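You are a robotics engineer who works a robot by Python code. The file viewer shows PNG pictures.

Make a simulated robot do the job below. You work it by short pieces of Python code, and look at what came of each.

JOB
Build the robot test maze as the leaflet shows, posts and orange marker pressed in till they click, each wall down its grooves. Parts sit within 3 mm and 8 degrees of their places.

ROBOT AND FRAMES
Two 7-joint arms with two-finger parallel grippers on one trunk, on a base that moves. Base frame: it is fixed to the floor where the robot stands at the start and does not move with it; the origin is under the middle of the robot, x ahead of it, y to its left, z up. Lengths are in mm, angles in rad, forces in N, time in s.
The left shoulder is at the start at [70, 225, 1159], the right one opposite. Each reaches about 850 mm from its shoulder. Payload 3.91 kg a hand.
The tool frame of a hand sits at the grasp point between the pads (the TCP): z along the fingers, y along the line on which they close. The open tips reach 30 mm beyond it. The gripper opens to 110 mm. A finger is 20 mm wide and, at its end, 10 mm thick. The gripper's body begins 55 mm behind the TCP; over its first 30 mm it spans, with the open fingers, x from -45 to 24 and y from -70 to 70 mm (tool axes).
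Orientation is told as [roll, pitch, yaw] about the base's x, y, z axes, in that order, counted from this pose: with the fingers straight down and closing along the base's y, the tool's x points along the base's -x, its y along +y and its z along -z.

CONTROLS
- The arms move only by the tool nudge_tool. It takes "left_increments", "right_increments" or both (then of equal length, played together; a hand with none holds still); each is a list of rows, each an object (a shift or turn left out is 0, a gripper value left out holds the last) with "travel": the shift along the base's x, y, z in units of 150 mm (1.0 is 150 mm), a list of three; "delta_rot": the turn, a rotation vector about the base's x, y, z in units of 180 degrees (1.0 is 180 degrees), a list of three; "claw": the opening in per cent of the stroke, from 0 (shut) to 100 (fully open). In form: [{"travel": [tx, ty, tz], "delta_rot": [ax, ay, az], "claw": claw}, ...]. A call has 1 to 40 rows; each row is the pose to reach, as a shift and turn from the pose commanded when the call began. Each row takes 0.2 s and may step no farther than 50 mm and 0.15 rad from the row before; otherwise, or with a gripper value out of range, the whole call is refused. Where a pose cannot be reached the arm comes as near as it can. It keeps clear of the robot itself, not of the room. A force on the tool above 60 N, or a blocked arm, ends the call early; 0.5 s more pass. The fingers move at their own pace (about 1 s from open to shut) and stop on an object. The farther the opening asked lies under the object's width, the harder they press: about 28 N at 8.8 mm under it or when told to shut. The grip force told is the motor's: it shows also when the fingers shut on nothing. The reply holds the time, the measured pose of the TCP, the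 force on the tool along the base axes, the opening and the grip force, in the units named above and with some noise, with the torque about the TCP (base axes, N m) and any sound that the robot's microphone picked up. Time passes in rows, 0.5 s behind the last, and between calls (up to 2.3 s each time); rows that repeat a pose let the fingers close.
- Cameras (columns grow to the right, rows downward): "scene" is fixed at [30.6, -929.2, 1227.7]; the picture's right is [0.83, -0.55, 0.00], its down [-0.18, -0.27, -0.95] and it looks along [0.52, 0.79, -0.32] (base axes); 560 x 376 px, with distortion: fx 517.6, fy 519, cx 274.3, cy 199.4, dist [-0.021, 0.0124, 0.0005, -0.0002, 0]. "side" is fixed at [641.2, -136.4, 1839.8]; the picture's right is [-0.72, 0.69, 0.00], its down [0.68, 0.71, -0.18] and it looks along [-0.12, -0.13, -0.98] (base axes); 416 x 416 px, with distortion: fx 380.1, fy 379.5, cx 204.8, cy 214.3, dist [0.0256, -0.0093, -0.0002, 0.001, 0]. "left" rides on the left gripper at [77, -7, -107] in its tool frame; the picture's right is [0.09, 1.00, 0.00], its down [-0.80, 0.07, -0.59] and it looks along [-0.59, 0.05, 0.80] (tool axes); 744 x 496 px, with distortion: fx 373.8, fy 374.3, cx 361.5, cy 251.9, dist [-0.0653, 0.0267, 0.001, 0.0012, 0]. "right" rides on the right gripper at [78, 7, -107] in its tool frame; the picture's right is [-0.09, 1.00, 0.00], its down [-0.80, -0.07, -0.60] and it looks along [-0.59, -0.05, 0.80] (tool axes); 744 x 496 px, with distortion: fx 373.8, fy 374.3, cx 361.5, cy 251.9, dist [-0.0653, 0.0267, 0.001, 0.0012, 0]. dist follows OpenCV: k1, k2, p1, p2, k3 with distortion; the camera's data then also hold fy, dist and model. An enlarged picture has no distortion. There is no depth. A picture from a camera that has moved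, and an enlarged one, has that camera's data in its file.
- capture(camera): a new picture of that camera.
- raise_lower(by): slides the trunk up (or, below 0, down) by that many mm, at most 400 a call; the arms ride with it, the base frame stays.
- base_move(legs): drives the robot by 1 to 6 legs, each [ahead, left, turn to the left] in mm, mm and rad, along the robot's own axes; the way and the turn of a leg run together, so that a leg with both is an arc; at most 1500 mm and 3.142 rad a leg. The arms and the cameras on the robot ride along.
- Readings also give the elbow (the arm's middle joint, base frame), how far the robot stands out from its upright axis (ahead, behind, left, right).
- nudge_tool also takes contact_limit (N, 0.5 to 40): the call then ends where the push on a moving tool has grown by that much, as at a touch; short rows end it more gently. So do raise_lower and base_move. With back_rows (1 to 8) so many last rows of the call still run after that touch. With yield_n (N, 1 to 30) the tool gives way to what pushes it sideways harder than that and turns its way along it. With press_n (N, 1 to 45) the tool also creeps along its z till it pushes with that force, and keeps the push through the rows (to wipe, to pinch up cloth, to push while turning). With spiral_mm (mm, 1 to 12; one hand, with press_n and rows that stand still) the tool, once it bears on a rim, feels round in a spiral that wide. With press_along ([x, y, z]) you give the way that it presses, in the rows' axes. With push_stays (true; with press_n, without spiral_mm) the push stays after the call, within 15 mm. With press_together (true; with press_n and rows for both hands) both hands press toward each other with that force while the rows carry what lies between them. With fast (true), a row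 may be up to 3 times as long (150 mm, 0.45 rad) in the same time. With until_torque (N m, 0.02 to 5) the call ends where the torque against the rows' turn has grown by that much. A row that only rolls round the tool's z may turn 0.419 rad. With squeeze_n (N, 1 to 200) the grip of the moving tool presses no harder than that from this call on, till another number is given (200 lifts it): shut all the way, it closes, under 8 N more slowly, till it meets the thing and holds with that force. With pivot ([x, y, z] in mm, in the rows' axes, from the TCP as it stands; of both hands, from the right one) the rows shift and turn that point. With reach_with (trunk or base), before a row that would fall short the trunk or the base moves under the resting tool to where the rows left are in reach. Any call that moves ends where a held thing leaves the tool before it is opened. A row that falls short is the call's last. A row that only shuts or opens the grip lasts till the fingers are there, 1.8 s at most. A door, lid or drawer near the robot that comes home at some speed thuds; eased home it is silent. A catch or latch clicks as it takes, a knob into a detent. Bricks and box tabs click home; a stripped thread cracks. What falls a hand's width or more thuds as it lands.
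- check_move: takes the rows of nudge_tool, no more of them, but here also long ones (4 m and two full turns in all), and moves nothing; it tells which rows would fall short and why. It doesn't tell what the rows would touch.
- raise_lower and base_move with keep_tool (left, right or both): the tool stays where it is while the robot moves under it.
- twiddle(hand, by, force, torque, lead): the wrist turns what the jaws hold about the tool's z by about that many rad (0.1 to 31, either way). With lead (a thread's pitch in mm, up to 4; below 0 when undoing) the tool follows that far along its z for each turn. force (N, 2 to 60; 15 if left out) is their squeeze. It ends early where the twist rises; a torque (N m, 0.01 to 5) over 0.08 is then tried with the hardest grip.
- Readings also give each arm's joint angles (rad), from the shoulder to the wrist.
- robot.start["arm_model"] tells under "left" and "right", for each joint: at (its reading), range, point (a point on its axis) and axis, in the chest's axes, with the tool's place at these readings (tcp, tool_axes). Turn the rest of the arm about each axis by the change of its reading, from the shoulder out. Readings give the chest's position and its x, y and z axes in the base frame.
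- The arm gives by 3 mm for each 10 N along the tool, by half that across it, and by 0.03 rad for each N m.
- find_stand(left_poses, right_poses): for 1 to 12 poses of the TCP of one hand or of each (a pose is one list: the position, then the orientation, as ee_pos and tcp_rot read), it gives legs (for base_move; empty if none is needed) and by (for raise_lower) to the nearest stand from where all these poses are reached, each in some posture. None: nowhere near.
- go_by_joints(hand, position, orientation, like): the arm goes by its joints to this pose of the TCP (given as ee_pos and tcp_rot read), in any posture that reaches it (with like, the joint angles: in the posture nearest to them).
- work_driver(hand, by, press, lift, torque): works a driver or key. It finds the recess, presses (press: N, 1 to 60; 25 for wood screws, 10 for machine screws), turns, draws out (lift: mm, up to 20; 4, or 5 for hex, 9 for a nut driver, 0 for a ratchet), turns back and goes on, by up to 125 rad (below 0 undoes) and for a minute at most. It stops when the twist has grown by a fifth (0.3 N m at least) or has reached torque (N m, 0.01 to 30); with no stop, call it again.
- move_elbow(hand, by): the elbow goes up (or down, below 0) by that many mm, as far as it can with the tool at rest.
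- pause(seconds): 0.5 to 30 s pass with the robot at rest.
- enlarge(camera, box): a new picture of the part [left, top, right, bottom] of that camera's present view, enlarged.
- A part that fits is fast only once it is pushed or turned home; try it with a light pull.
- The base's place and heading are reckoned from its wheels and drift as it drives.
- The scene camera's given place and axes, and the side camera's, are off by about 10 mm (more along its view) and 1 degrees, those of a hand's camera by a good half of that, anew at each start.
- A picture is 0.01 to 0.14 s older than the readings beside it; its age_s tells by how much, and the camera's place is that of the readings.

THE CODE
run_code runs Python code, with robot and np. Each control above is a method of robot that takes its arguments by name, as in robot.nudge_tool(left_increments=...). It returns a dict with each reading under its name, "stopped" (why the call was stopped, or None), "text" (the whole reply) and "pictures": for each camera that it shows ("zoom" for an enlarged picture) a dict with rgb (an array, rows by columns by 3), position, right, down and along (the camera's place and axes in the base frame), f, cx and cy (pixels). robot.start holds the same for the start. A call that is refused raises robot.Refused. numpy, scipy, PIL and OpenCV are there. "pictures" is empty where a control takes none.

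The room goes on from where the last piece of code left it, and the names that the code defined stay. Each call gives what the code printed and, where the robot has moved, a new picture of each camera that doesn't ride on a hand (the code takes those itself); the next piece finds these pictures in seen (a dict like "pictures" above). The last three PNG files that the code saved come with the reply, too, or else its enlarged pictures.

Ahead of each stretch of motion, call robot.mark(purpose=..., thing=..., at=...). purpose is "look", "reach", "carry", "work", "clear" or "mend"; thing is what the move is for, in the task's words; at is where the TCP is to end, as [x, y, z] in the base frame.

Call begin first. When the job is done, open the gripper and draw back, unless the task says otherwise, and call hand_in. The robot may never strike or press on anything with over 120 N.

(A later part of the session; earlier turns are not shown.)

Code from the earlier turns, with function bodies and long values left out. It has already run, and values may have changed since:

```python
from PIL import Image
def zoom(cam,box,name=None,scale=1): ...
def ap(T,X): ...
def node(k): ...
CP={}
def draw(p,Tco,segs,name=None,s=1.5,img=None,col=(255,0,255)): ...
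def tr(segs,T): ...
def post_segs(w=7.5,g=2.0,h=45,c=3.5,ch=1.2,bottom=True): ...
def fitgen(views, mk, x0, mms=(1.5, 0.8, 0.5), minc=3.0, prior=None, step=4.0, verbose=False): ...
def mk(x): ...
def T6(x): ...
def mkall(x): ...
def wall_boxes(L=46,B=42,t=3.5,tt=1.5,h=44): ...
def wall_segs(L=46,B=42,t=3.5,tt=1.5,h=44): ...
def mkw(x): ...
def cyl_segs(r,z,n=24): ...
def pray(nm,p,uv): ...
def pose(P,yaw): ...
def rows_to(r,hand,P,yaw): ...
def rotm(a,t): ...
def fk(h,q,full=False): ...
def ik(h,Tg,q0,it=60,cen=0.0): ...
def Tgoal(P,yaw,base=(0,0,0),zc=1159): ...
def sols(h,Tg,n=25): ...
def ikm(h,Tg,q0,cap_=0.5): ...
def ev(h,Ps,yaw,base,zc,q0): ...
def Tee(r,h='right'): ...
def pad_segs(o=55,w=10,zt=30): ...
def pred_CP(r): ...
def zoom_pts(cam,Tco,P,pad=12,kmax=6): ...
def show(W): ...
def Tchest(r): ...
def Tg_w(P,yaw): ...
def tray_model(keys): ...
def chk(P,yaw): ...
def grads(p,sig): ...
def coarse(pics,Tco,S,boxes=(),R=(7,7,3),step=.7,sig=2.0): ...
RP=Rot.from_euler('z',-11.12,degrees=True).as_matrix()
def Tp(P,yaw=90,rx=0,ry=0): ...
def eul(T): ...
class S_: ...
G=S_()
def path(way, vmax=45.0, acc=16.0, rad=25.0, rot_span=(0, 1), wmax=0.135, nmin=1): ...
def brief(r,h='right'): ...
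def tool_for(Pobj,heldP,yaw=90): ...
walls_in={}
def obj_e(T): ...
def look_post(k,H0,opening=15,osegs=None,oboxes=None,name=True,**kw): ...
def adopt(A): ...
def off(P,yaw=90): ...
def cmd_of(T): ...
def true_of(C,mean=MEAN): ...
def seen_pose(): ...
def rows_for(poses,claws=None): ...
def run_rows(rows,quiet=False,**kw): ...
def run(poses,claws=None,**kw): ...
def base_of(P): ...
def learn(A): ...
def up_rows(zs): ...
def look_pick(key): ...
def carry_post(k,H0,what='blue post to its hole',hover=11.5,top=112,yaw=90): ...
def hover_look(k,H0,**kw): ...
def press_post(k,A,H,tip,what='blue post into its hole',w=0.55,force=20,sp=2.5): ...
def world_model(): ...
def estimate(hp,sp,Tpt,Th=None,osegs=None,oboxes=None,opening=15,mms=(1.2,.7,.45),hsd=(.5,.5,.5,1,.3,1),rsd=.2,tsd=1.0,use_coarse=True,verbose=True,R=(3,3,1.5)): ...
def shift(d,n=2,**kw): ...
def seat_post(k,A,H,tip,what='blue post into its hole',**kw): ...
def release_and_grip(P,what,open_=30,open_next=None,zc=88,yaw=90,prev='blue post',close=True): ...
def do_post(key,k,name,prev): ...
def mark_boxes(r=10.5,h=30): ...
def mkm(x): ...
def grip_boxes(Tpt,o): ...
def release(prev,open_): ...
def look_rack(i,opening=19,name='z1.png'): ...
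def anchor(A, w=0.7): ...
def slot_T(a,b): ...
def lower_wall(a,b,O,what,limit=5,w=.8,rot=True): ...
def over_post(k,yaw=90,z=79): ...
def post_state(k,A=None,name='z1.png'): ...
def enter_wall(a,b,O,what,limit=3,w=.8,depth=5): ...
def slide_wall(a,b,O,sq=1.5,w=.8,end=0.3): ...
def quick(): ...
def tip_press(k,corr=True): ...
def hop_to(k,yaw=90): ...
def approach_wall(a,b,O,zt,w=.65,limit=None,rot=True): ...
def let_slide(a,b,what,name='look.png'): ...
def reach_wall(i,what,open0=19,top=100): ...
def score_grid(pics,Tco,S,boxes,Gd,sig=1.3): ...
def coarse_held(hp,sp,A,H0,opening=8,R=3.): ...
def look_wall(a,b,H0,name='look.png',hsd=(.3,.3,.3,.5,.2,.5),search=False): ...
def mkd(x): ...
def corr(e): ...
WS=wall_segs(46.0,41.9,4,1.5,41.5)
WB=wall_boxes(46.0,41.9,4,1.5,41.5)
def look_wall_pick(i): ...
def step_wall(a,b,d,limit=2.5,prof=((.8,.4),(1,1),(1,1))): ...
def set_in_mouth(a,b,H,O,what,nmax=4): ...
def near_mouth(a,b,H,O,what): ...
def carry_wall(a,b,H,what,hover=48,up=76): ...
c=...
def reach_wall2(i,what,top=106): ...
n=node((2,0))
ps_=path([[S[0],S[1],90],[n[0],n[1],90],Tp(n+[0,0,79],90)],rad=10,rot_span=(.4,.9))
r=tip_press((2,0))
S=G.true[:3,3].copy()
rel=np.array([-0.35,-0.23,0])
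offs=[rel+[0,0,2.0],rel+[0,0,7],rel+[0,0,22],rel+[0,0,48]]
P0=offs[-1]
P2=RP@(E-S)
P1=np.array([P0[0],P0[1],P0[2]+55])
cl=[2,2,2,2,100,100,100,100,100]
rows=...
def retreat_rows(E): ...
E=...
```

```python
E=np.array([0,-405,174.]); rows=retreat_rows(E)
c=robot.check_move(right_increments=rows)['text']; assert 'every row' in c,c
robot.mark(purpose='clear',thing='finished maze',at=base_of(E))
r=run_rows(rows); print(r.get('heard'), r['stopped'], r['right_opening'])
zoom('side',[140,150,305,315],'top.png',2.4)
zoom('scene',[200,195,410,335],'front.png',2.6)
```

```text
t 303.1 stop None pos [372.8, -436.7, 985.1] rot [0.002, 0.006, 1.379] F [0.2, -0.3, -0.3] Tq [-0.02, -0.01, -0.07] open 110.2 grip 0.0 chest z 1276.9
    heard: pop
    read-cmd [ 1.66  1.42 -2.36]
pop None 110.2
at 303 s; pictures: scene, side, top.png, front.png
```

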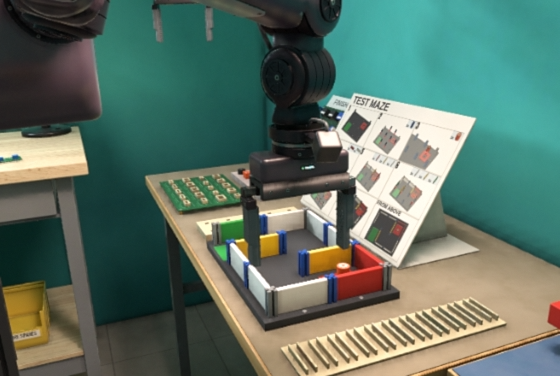

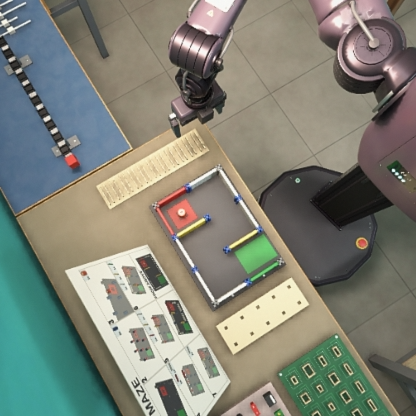

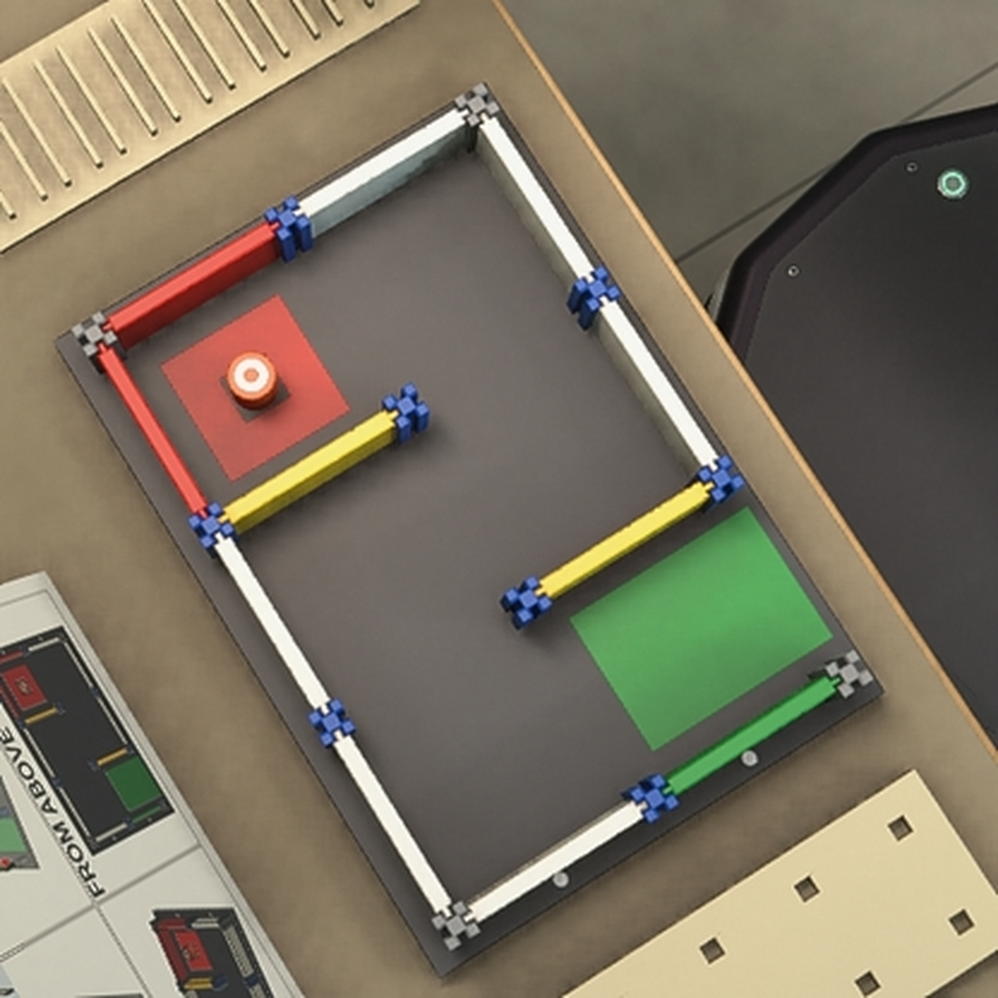

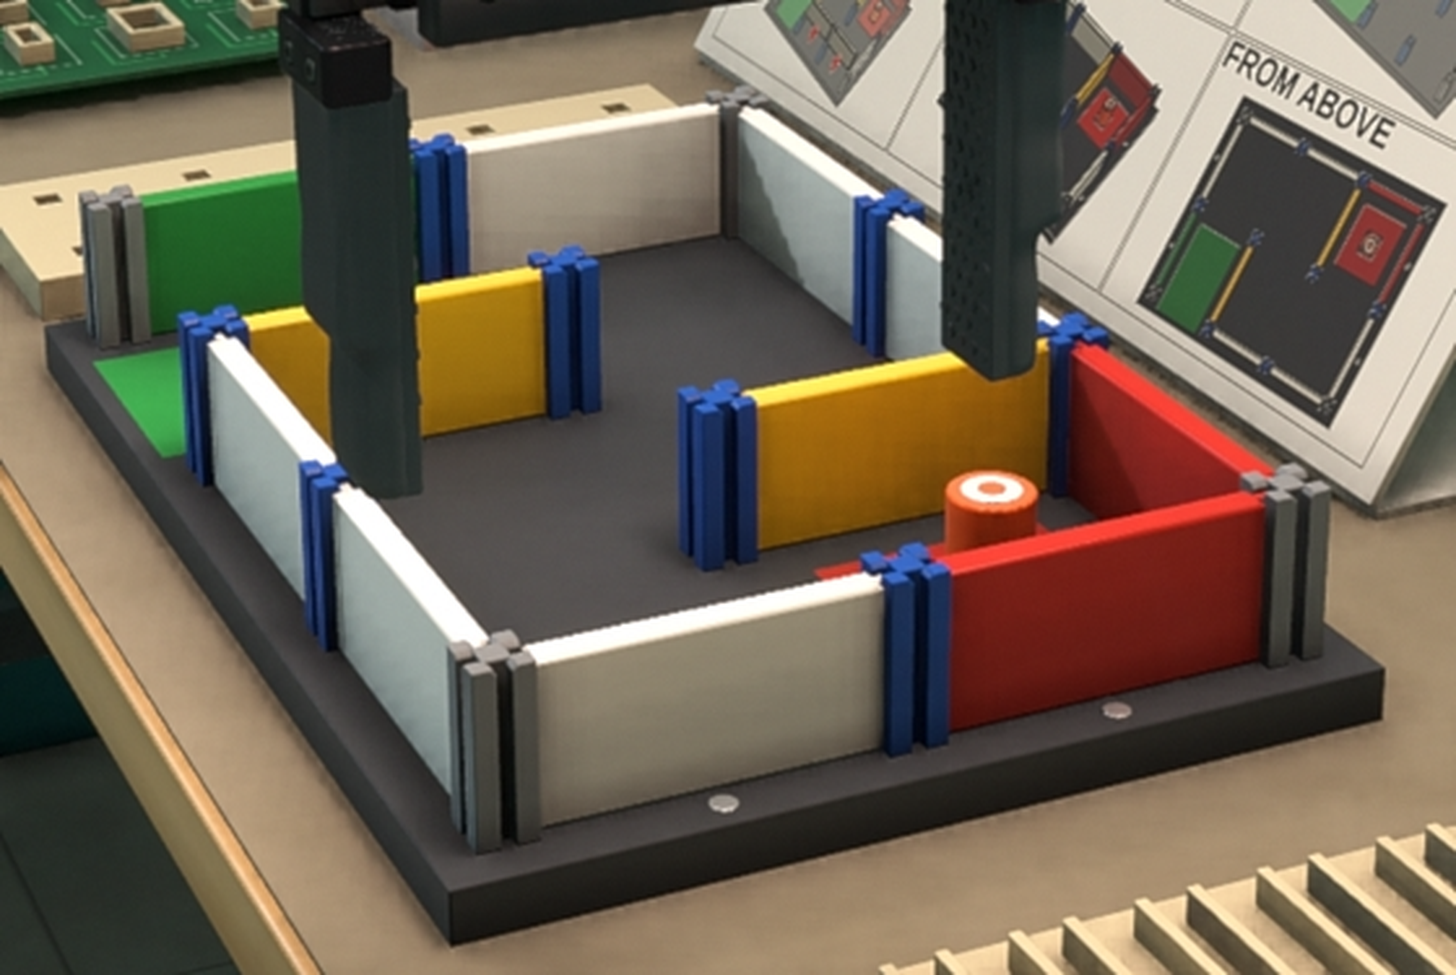

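```python
for i,(rows_,kw,q) in enumerate(G.log):
    if 'press_n' in kw and q['right_opening']<3:
        nx=G.log[i+1]
        print(q['time_s'],kw,'corr',np.round(np.array(rows_[0].get('travel',[0,0,0]))*150,2),'F',q['right_wrist_force'],'Tq',q['right_wrist_torque'],'pos',G.log[i-1][2]['right_ee_pos'],'->',q['right_ee_pos'],q.get('heard'),'chest',G.log[i-1][2]['chest position'] if 'chest position' in q else '')
        print('    next',[np.round(np.array(x.get('travel',[0,0,0]))*150,1).tolist() for x in nx[0][:3]],nx[2].get('heard'))
print(G.log[-2][2]['text'])
print(G.log[-1][2]['text'])
for k in [(1,0),(2,0)]: post_state(k,name=None)
```

```text
159.3 {'press_n': 18, 'spiral_mm': 1} corr [0 0 0] F [-0.1, -2.2, 8.8] Tq [-0.01, 0.07, -0.04] pos [626.3, -179.9, 892.5] -> [624.8, -178.8, 888.9] snap chest [116.8, 5.3, 1276.0]
    next [[-0.0, -0.1, 7.7], [-1.8, -6.8, 25.0], [-7.3, -27.5, 31.1]] None
177.7 {'press_n': 16} corr [-1.29  0.    0.  ] F [-2.5, -1.2, 16.4] Tq [-0.01, 0.08, 0.03] pos [627.8, -179.0, 891.5] -> [625.0, -179.3, 888.4] snap chest [116.7, 5.2, 1272.7]
    next [[0.0, 0.0, 6.9], [-0.4, -2.5, 21.0], [-3.1, -16.4, 24.5]] None
181.2 {'press_n': 16} corr [ 1.14 -0.49  0.  ] F [-3.3, -2.1, 16.0] Tq [0.0, 0.11, -0.1] pos [604.5, -275.9, 892.7] -> [605.8, -276.3, 888.1] snap chest [116.7, 4.7, 1275.9]
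    next [[0.0, 0.0, 6.9], [-1.7, -2.7, 25.0], [-9.7, -15.5, 35.1]] None
286.1 {'press_n': 16} corr [-0.06 -0.6   0.  ] F [0.2, -1.6, 16.1] Tq [0.0, 0.07, -0.02] pos [430.1, -138.4, 891.3] -> [430.6, -139.6, 888.5] snap chest [115.7, 5.3, 1277.9]
    next [[0.0, -0.0, 7.4], [-0.2, -2.0, 26.5], [-1.5, -16.0, 35.8]] None
299.8 {'press_n': 16} corr [0.95 0.72 0.  ] F [-3.2, -2.1, 16.1] Tq [-0.01, 0.14, 0.03] pos [409.3, -238.0, 892.4] -> [409.0, -238.5, 888.5] None chest [115.8, 4.1, 1275.6]
    next [[-0.4, -0.2, 2.0], [-0.4, -0.2, 7.0], [-0.4, -0.2, 22.0]] pop
time_s: 299.8
left_ee_pos: [549.4, 278.1, 1227.2]
left_tcp_rot: [0.003, 0.002, 0.902]
left_wrist_force: [0.2, 1.0, 0.9]
left_mean force: [0.21, -0.26, -0.11]
left_wrist_torque: [0.01, 0.0, -0.01]
left_opening: 109.9
left_gripper_force: 0.0
left_joint angles: [2.824, 0.653, -2.557, 1.878, -1.314, 0.831, -2.962]
left_elbow: [273.8, 404.0, 1506.2]
right_ee_pos: [409.0, -238.5, 888.5]
right_tcp_rot: [-0.003, 0.004, 1.38]
right_wrist_force: [-3.2, -2.1, 16.1]
right_mean force: [-2.61, -2.08, 15.86]
right_wrist_torque: [-0.01, 0.14, 0.03]
right_opening: 0.1
right_gripper_force: 20.8
right_joint angles: [1.456, 1.173, -1.974, 2.279, -1.203, -0.363, 1.241]
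right_elbow: [313.4, -488.9, 1253.3]
right joints allow a turn about the tool's z of: [1.745, -4.189]
trunk travel left (down, up): [-772.0, 168.0]
robot x, y, heading: [108.9, 5.3, 0.003]
stands out: [500.0, 265.0, 479.0, 565.0]
chest position: [115.8, 4.2, 1277.8]
chest axes: [[1.0, -0.0005, -0.0018], [0.0005, 1.0, -0.0002], [0.0018, 0.0002, 1.0]]
time_s: 303.1
left_ee_pos: [550.7, 276.3, 1228.1]
left_tcp_rot: [0.003, 0.0, 0.902]
left_wrist_force: [-0.3, 1.1, 0.1]
left_wrist_torque: [0.03, -0.04, -0.01]
left_opening: 109.9
left_gripper_force: 0.2
left_joint angles: [2.822, 0.658, -2.552, 1.88, -1.319, 0.826, -2.964]
left_elbow: [273.3, 403.5, 1501.7]
right_ee_pos: [372.8, -436.7, 985.1]
right_tcp_rot: [0.002, 0.006, 1.379]
right_wrist_force: [0.2, -0.3, -0.3]
right_wrist_torque: [-0.02, -0.01, -0.07]
right_opening: 110.2
right_gripper_force: 0.0
right_joint angles: [1.234, 1.934, -1.417, 2.255, -1.372, -0.017, 0.524]
right_elbow: [103.3, -506.6, 1307.5]
right joints allow a turn about the tool's z of: [2.443, -3.491]
trunk travel left (down, up): [-772.0, 168.0]
robot x, y, heading: [109.0, 5.3, 0.003]
stands out: [501.0, 265.0, 478.0, 577.0]
chest position: [115.2, 3.1, 1276.9]
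chest axes: [[1.0, -0.0005, -0.0025], [0.0005, 1.0, 0.0009], [0.0025, -0.0009, 1.0]]
heard: pop
(1, 0) [-0.07 -0.    0.27  0.69 -0.24 -0.22] 44 0.03
(2, 0) [-0.05  0.    0.05  0.29 -0.1  -0.56] 36 0.05
at 303 s; pictures: 681_zoom.png, 682_zoom.png
```

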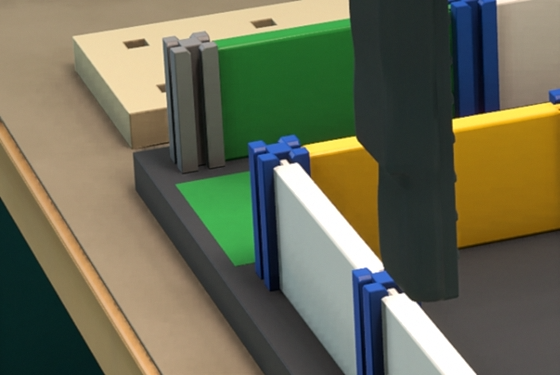

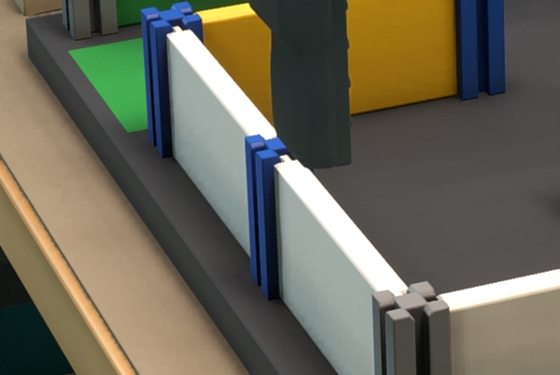

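```python
S=G.true[:3,3].copy(); n=node((2,0))
robot.mark(purpose='mend',thing='blue post that came unclicked',at=base_of(n+[0,0,74]))
ps_=path([[n[0]+.8,n[1]+.8,128],Tp(n+[.8,.8,79],90)],rad=26)
print(np.round([p_[:3,3] for p_ in ps_],1))
c=robot.check_move(right_increments=rows_for(ps_))['text']; assert 'every row' in c,c
r=run(ps_+[ps_[-1]],claws=2)
e=seen_pose()[:3,3]; print(e, r['stopped'], r['right_opening'], r.get('heard'))
assert not r['stopped'] and r['right_opening']<3 and np.linalg.norm(e[:2]-n[:2])<3
r=tip_press((2,0),corr=False)
print(r.get('heard'), r['stopped'], seen_pose()[:3,3], r.get('right_mean force'))
post_state((2,0))
```

```text
[[   0.9 -396.9  171.2]
 [   0.9 -374.3  166.3]
 [   0.9 -336.9  158.1]
 [   0.8 -293.8  148.7]
 [   0.8 -253.4  139.8]
 [   0.8 -223.2  133.2]
 [   0.8 -204.8  121.8]
 [   0.8 -199.2  100.5]
 [   0.8 -199.2   84.4]
 [   0.8 -199.2   79. ]]
t 306.3 stop None pos [413.1, -235.3, 892.8] rot [-0.002, 0.002, 1.375] F [0.0, 0.2, -0.3] Tq [0.05, 0.03, 0.0] open 0.0 grip 21.5 chest z 1276.4
    read-cmd [1.51 1.04 0.29]
[   2.09 -197.88   79.74] None 0.0 None
t 307.9 stop None pos [411.5, -235.6, 888.0] rot [-0.003, 0.006, 1.378] F [-2.9, -3.1, 17.6] Tq [-0.01, 0.12, 0.03] open 0.0 grip 21.9 chest z 1277.3
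    heard: snap
    read-cmd [0. 0. 0.]
snap None [   0.56 -198.49   74.97] [-1.23, -2.42, 13.53]
(2, 0) [-0.05  0.   -0.02 -0.09  0.04 -0.47] 31 0.04
at 308 s; pictures: scene, side, z1.png
```

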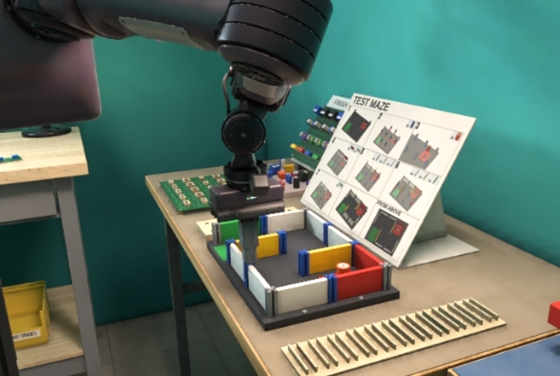

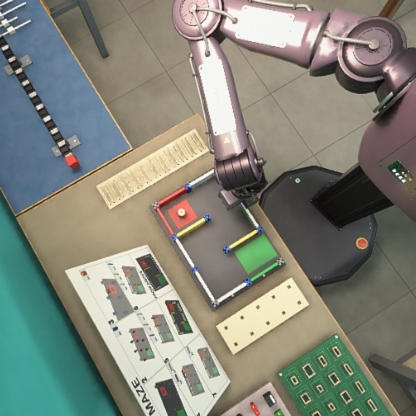

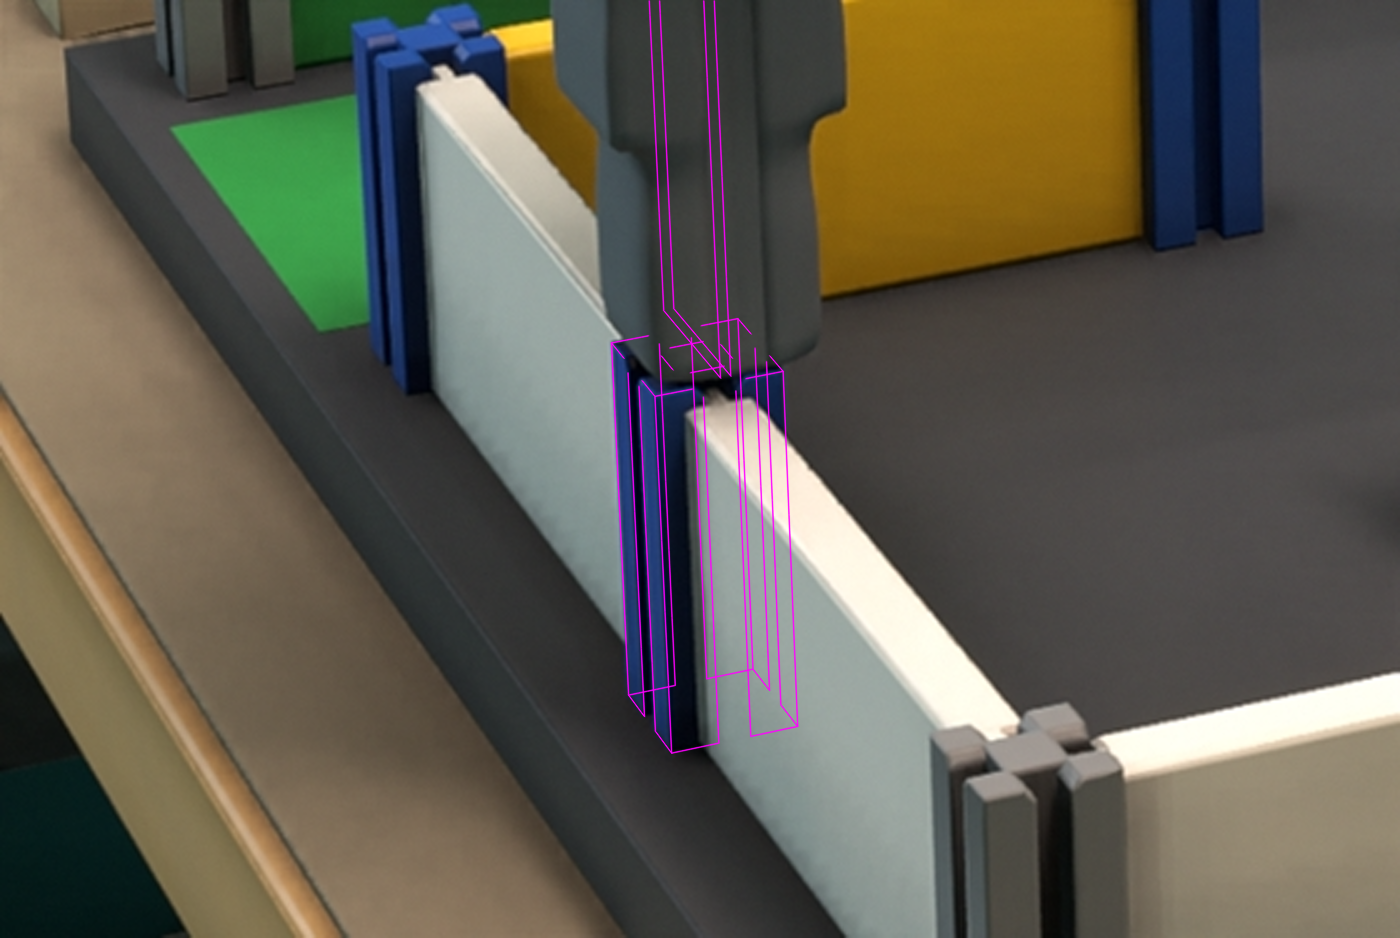

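```python
G.cmd[2,3]-=0.28*17+1.0; G.true=true_of(G.cmd); S=G.true[:3,3].copy()
E=np.array([0,-405,170.])
offs=[np.array([0,0,7.5]),np.array([0,0,27.]),np.array([0,0,50.])]
P0=offs[-1]; P2=RP@(E-S); P1=np.array([0,0,P0[2]+.75*(P2[2]-P0[2])])
for u in (.2,.38,.54,.68,.81,.92,1.): offs.append((1-u)**2*P0+2*u*(1-u)*P1+u*u*P2)
rows=[{'travel':[float(v) for v in o/150],'claw':c} for o,c in zip(offs,[2]*3+[100]*7)]
c=robot.check_move(right_increments=rows)['text']; assert 'every row' in c,c
robot.mark(purpose='clear',thing='finished maze',at=base_of(E))
r=run_rows(rows); print(r.get('heard'), r['stopped'], r['right_opening'])
zoom('side',[140,150,305,315],'top.png',2.4)
zoom('scene',[200,195,410,335],'front.png',2.6)
```

```text
t 310.5 stop None pos [373.2, -437.0, 983.5] rot [-0.002, 0.003, 1.375] F [1.1, 0.1, -1.2] Tq [0.01, 0.01, 0.02] open 109.9 grip 0.1 chest z 1277.4
    read-cmd [2.07 1.13 0.06]
None None 109.9
at 311 s; pictures: scene, side, top.png, front.png
```

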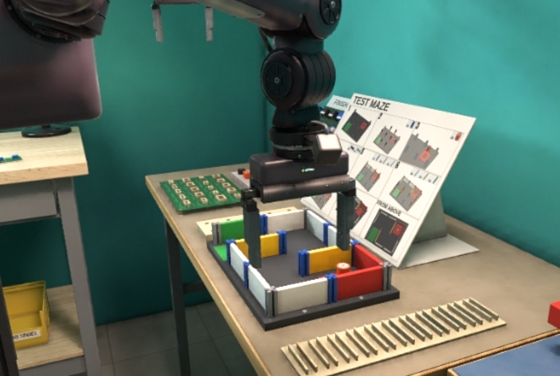

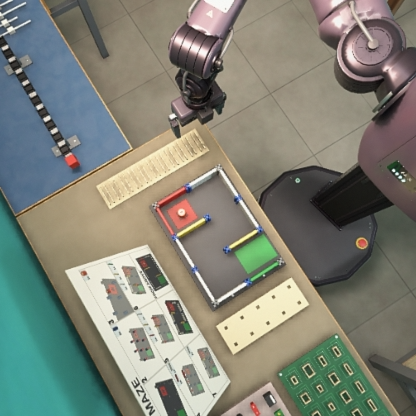

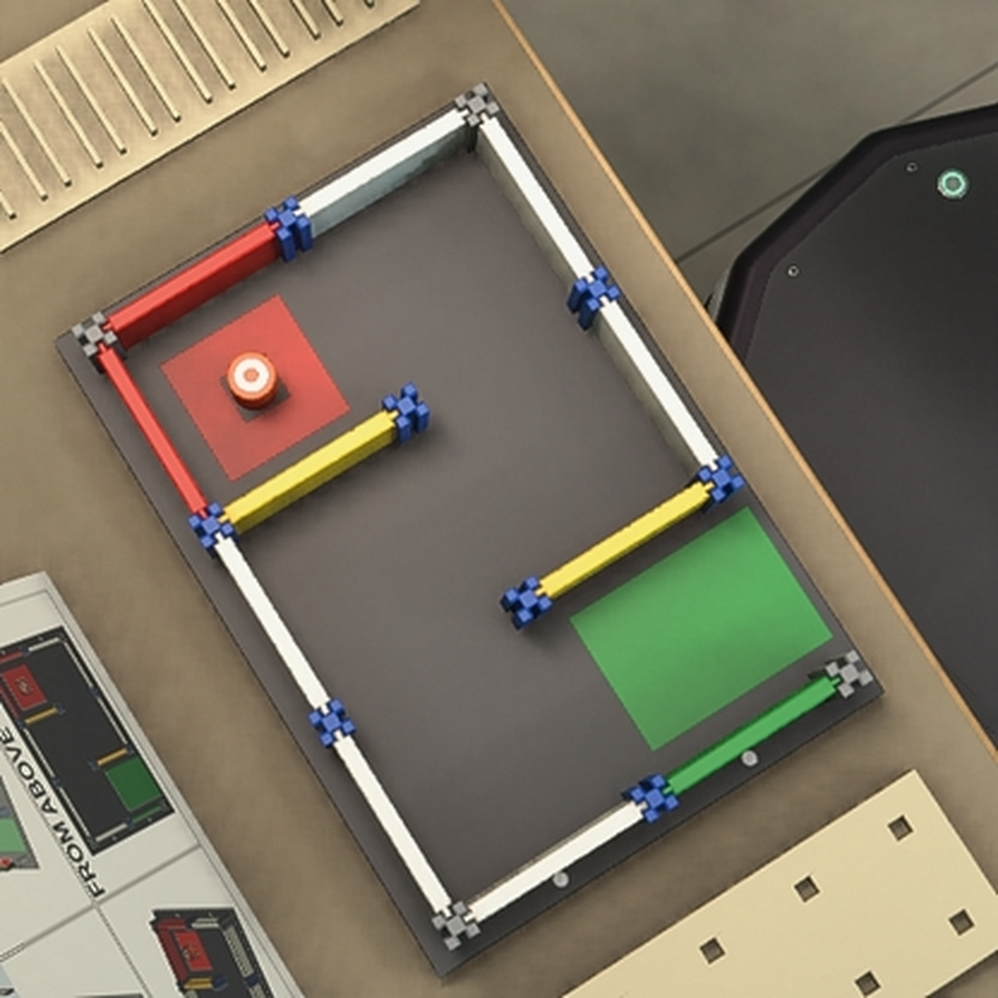

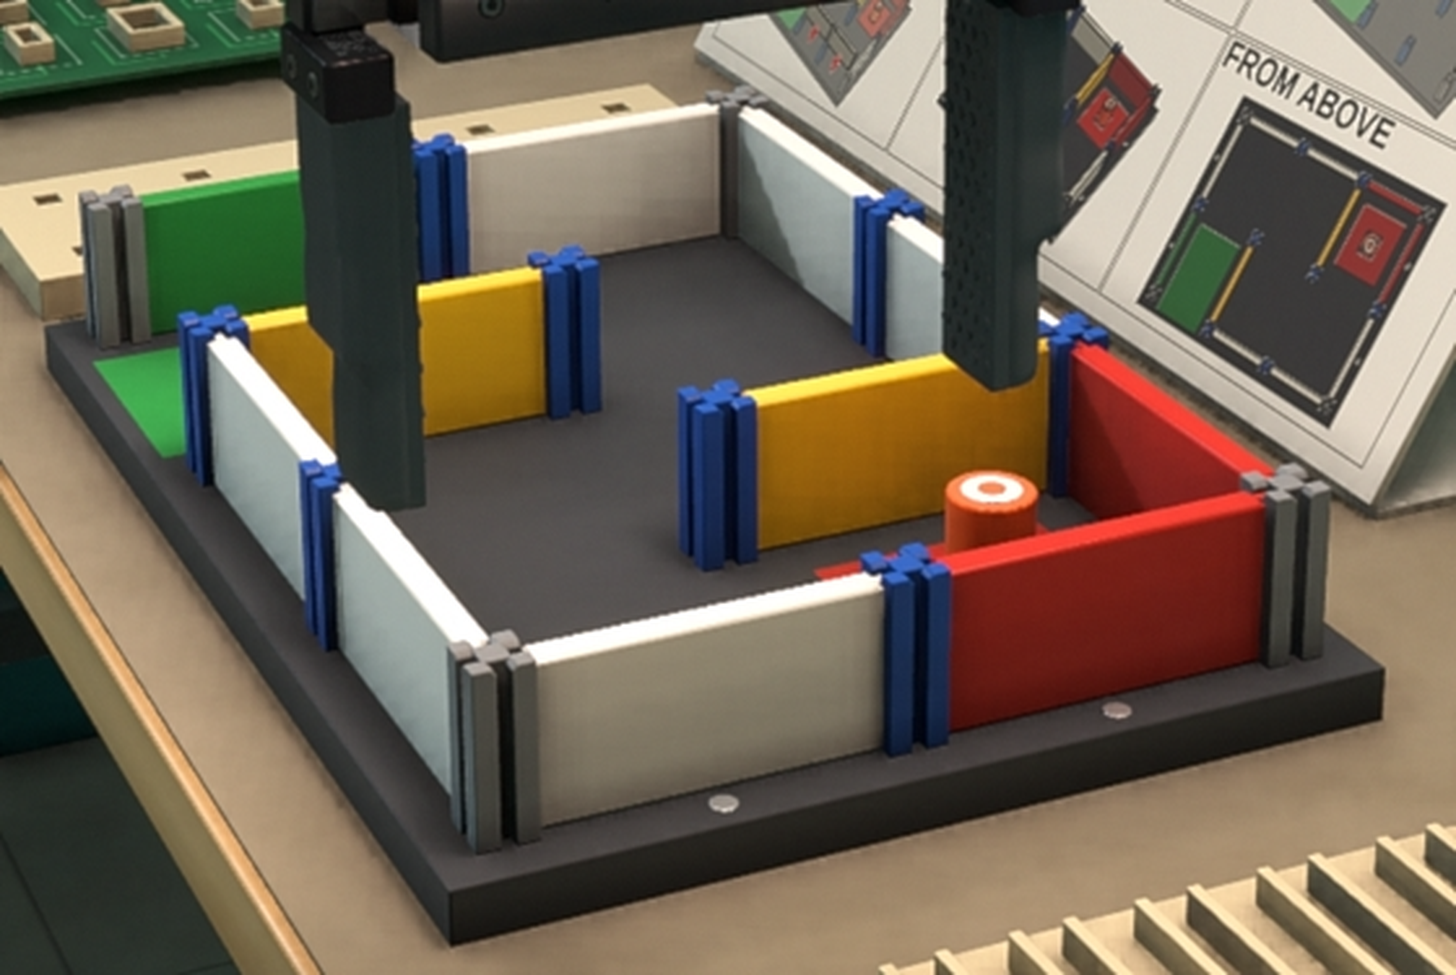

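```python
print([(q['time_s'],q.get('heard')) for _,_,q in G.log if 'heard' in q['text']])
ws,wb=world_model(); A0=seen_pose(); print(len(walls_in),'walls')
for (a,b),Ts in walls_in.items():
    sp=[zoom_pts('scene',CP['scene'],[ap(Ts,[0,0,22])])]; tp=[zoom_pts('side',CP['side'],[ap(Ts,[0,0,30])])]
    oth=[x for x in wb if np.linalg.norm(x[0][:3,3]-Ts[:3,3])>1 or x[2][0]>100]+grip_boxes(A0,110)
    def mkw_(x):
        Tw=Ts@T6([x[0],0,x[1],x[2],0,0]); return tr(WS,Tw),oth+[(Tw,lo,hi) for lo,hi in WB]
    try:
        f=fitgen([(sp,CP['scene']),(tp,CP['side'])],mkw_,[0,0,0],mms=(1.5,.8,.5),prior=[.5,3,2]); print(a,b,'across,height,tilt',f[0],f[1],round(f[2],2))
    except Exception as e: print(a,b,e)
p=zoom('scene',[200,195,410,335]); draw(p,CP['scene'],ws,'overlay.png',s=2.6)
s0=robot.start['pictures']; 
now={c:robot.capture(camera=c)['pictures'][c]['rgb'] for c in ('scene','side')}
Image.fromarray(np.hstack([s0['scene']['rgb'],now['scene']])).save('cmp_scene.png')
Image.fromarray(np.hstack([s0['side']['rgb'],now['side']])).resize((1664,832),Image.BICUBIC).save('cmp_side.png')
```

```text
[(37.8, 'snap'), (48.4, 'snap'), (59.0, 'snap'), (73.5, 'snap'), (87.3, 'snap'), (99.5, 'snap'), (112.8, 'snap'), (113.4, 'pop'), (115.0, 'snap'), (126.3, 'snap'), (139.2, 'pop'), (159.3, 'snap'), (169.1, 'pop'), (171.2, 'pop'), (177.7, 'snap'), (181.2, 'snap'), (282.0, 'pop'), (286.1, 'snap'), (303.1, 'pop'), (307.9, 'snap')]
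11 walls
(0, 2) (1, 2) across,height,tilt [ 0.55 -0.54 -0.02] 102 0.08
(1, 2) (2, 2) across,height,tilt [-0.28 -0.84 -0.36] 72 0.07
(2, 2) (3, 2) across,height,tilt [ 0.33 -0.38 -0.16] 115 0.11
(0, 1) (0, 2) across,height,tilt [ 0.35 -0.36 -0.52] 89 0.08
(2, 1) (2, 2) across,height,tilt [0.04 0.12 0.11] 117 0.12
(3, 1) (3, 2) across,height,tilt [-0.43  0.17 -0.09] 147 0.1
(0, 0) (0, 1) across,height,tilt [-0.09 -0.05 -0.8 ] 82 0.12
(1, 0) (1, 1) across,height,tilt [0.01 0.12 0.13] 116 0.05
(3, 0) (3, 1) across,height,tilt [-0.25  0.14  0.08] 133 0.06
(1, 0) (2, 0) across,height,tilt [-0.35 -0.29  0.25] 128 0.06
(2, 0) (3, 0) across,height,tilt [-0.28 -0.35 -0.2 ] 108 0.06
at 311 s; pictures: overlay.png, cmp_scene.png, cmp_side.png
```

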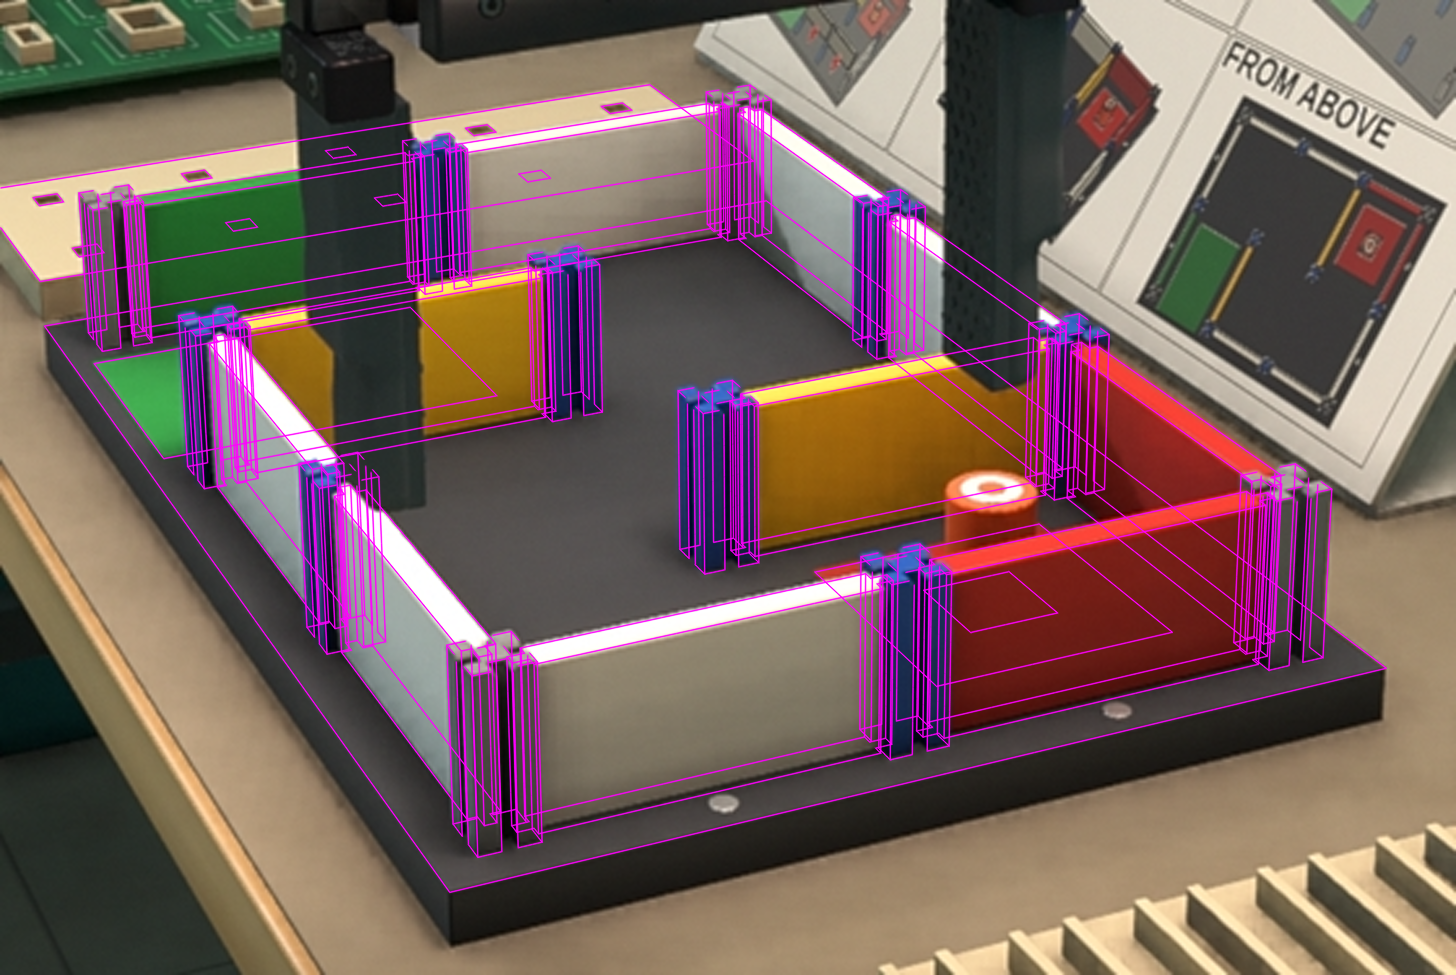

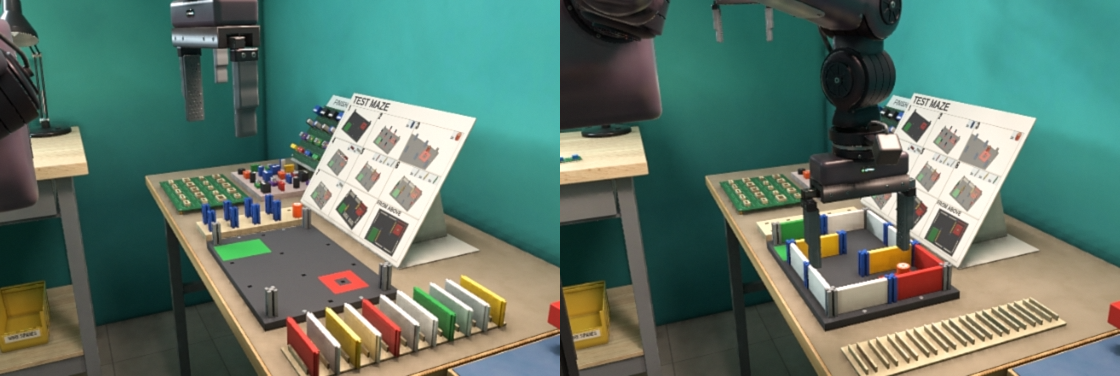

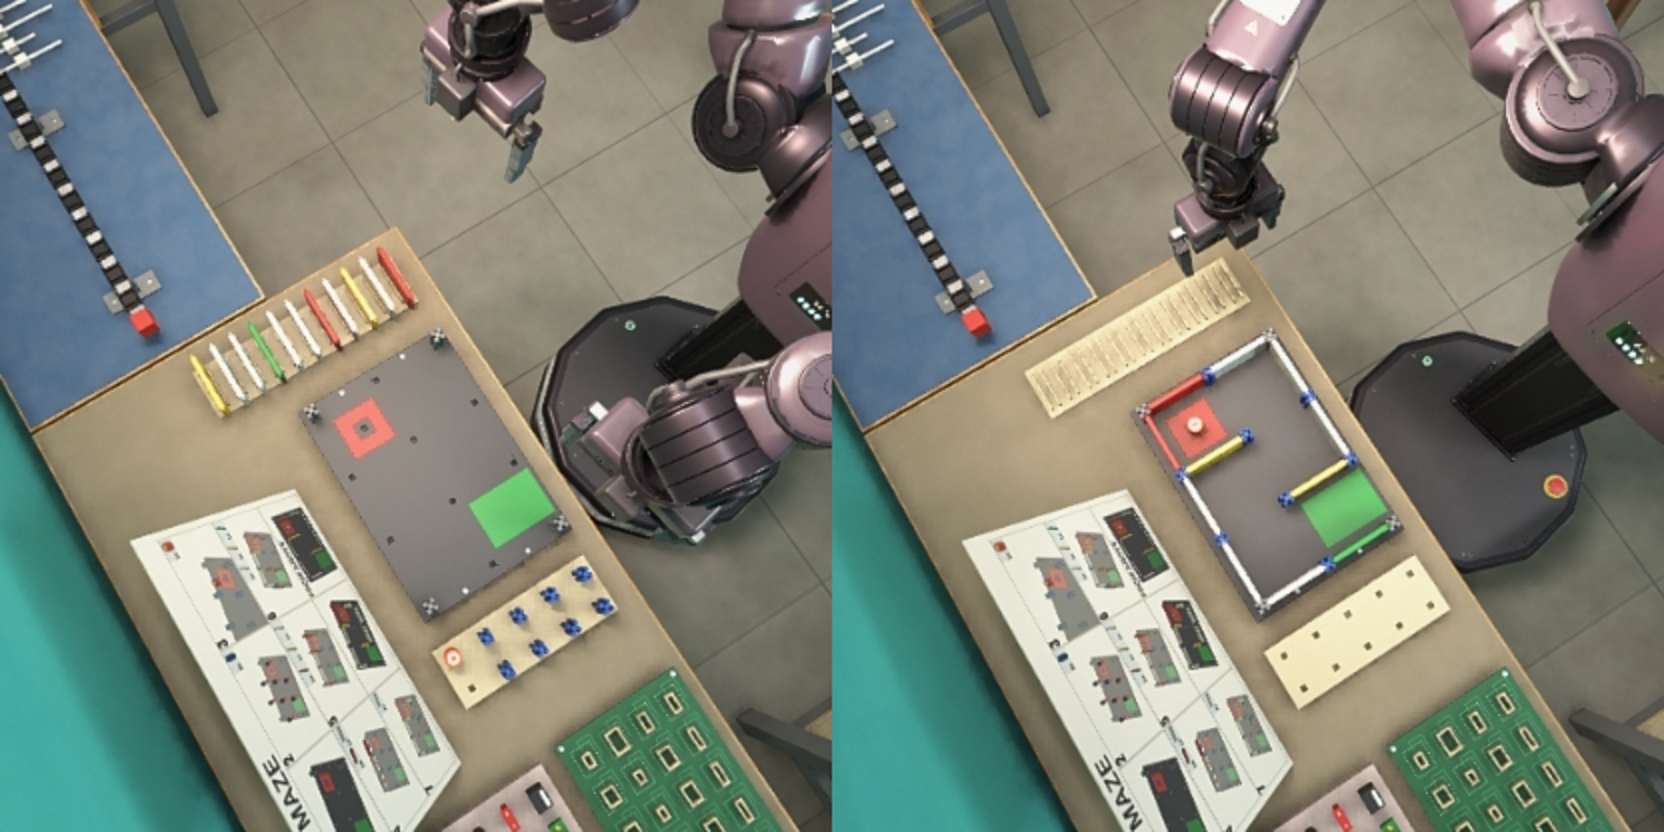

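```python
for rows_,kw,q in G.log[:8]:
    print(q['time_s'],len(rows_),kw,q['right_ee_pos'],q['right_opening'],q['right_wrist_force'],q.get('heard'))
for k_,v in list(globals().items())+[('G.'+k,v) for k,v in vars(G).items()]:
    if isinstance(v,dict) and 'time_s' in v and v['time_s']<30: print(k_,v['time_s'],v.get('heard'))
print([(q['time_s'],np.round(RP.T@(np.array(q['right_ee_pos'])-[449.5,-42,812.5])).tolist(),q.get('heard')) for _,_,q in G.log if 'heard' in q['text']])
```

```text
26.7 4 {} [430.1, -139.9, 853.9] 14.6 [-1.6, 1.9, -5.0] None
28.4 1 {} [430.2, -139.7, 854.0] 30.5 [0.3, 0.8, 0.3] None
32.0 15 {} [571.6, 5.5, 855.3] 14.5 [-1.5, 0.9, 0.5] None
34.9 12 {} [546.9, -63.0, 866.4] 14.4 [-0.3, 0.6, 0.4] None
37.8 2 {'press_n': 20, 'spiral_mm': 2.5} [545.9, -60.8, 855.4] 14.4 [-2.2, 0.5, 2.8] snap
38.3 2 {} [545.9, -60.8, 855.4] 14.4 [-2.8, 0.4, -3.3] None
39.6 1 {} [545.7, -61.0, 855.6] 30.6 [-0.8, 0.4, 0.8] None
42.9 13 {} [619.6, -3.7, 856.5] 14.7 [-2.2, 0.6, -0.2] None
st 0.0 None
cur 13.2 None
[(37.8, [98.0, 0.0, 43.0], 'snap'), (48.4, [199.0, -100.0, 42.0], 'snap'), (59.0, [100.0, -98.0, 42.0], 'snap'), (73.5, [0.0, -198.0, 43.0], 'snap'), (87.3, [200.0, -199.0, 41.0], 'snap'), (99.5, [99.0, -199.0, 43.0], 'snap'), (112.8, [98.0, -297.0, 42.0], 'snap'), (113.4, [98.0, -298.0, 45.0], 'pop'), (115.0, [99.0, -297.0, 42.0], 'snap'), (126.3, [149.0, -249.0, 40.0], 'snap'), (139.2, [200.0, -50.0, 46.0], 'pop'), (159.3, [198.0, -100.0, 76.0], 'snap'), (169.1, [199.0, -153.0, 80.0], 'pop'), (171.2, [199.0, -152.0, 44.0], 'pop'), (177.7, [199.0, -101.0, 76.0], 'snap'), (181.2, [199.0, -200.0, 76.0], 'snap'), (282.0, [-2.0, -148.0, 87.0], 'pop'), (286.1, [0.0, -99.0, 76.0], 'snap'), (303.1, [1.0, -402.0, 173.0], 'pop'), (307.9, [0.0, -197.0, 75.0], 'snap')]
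at 311 s; pictures: none, as the robot has not moved
```

Request:
hand_in()

```text
Handed in.
```

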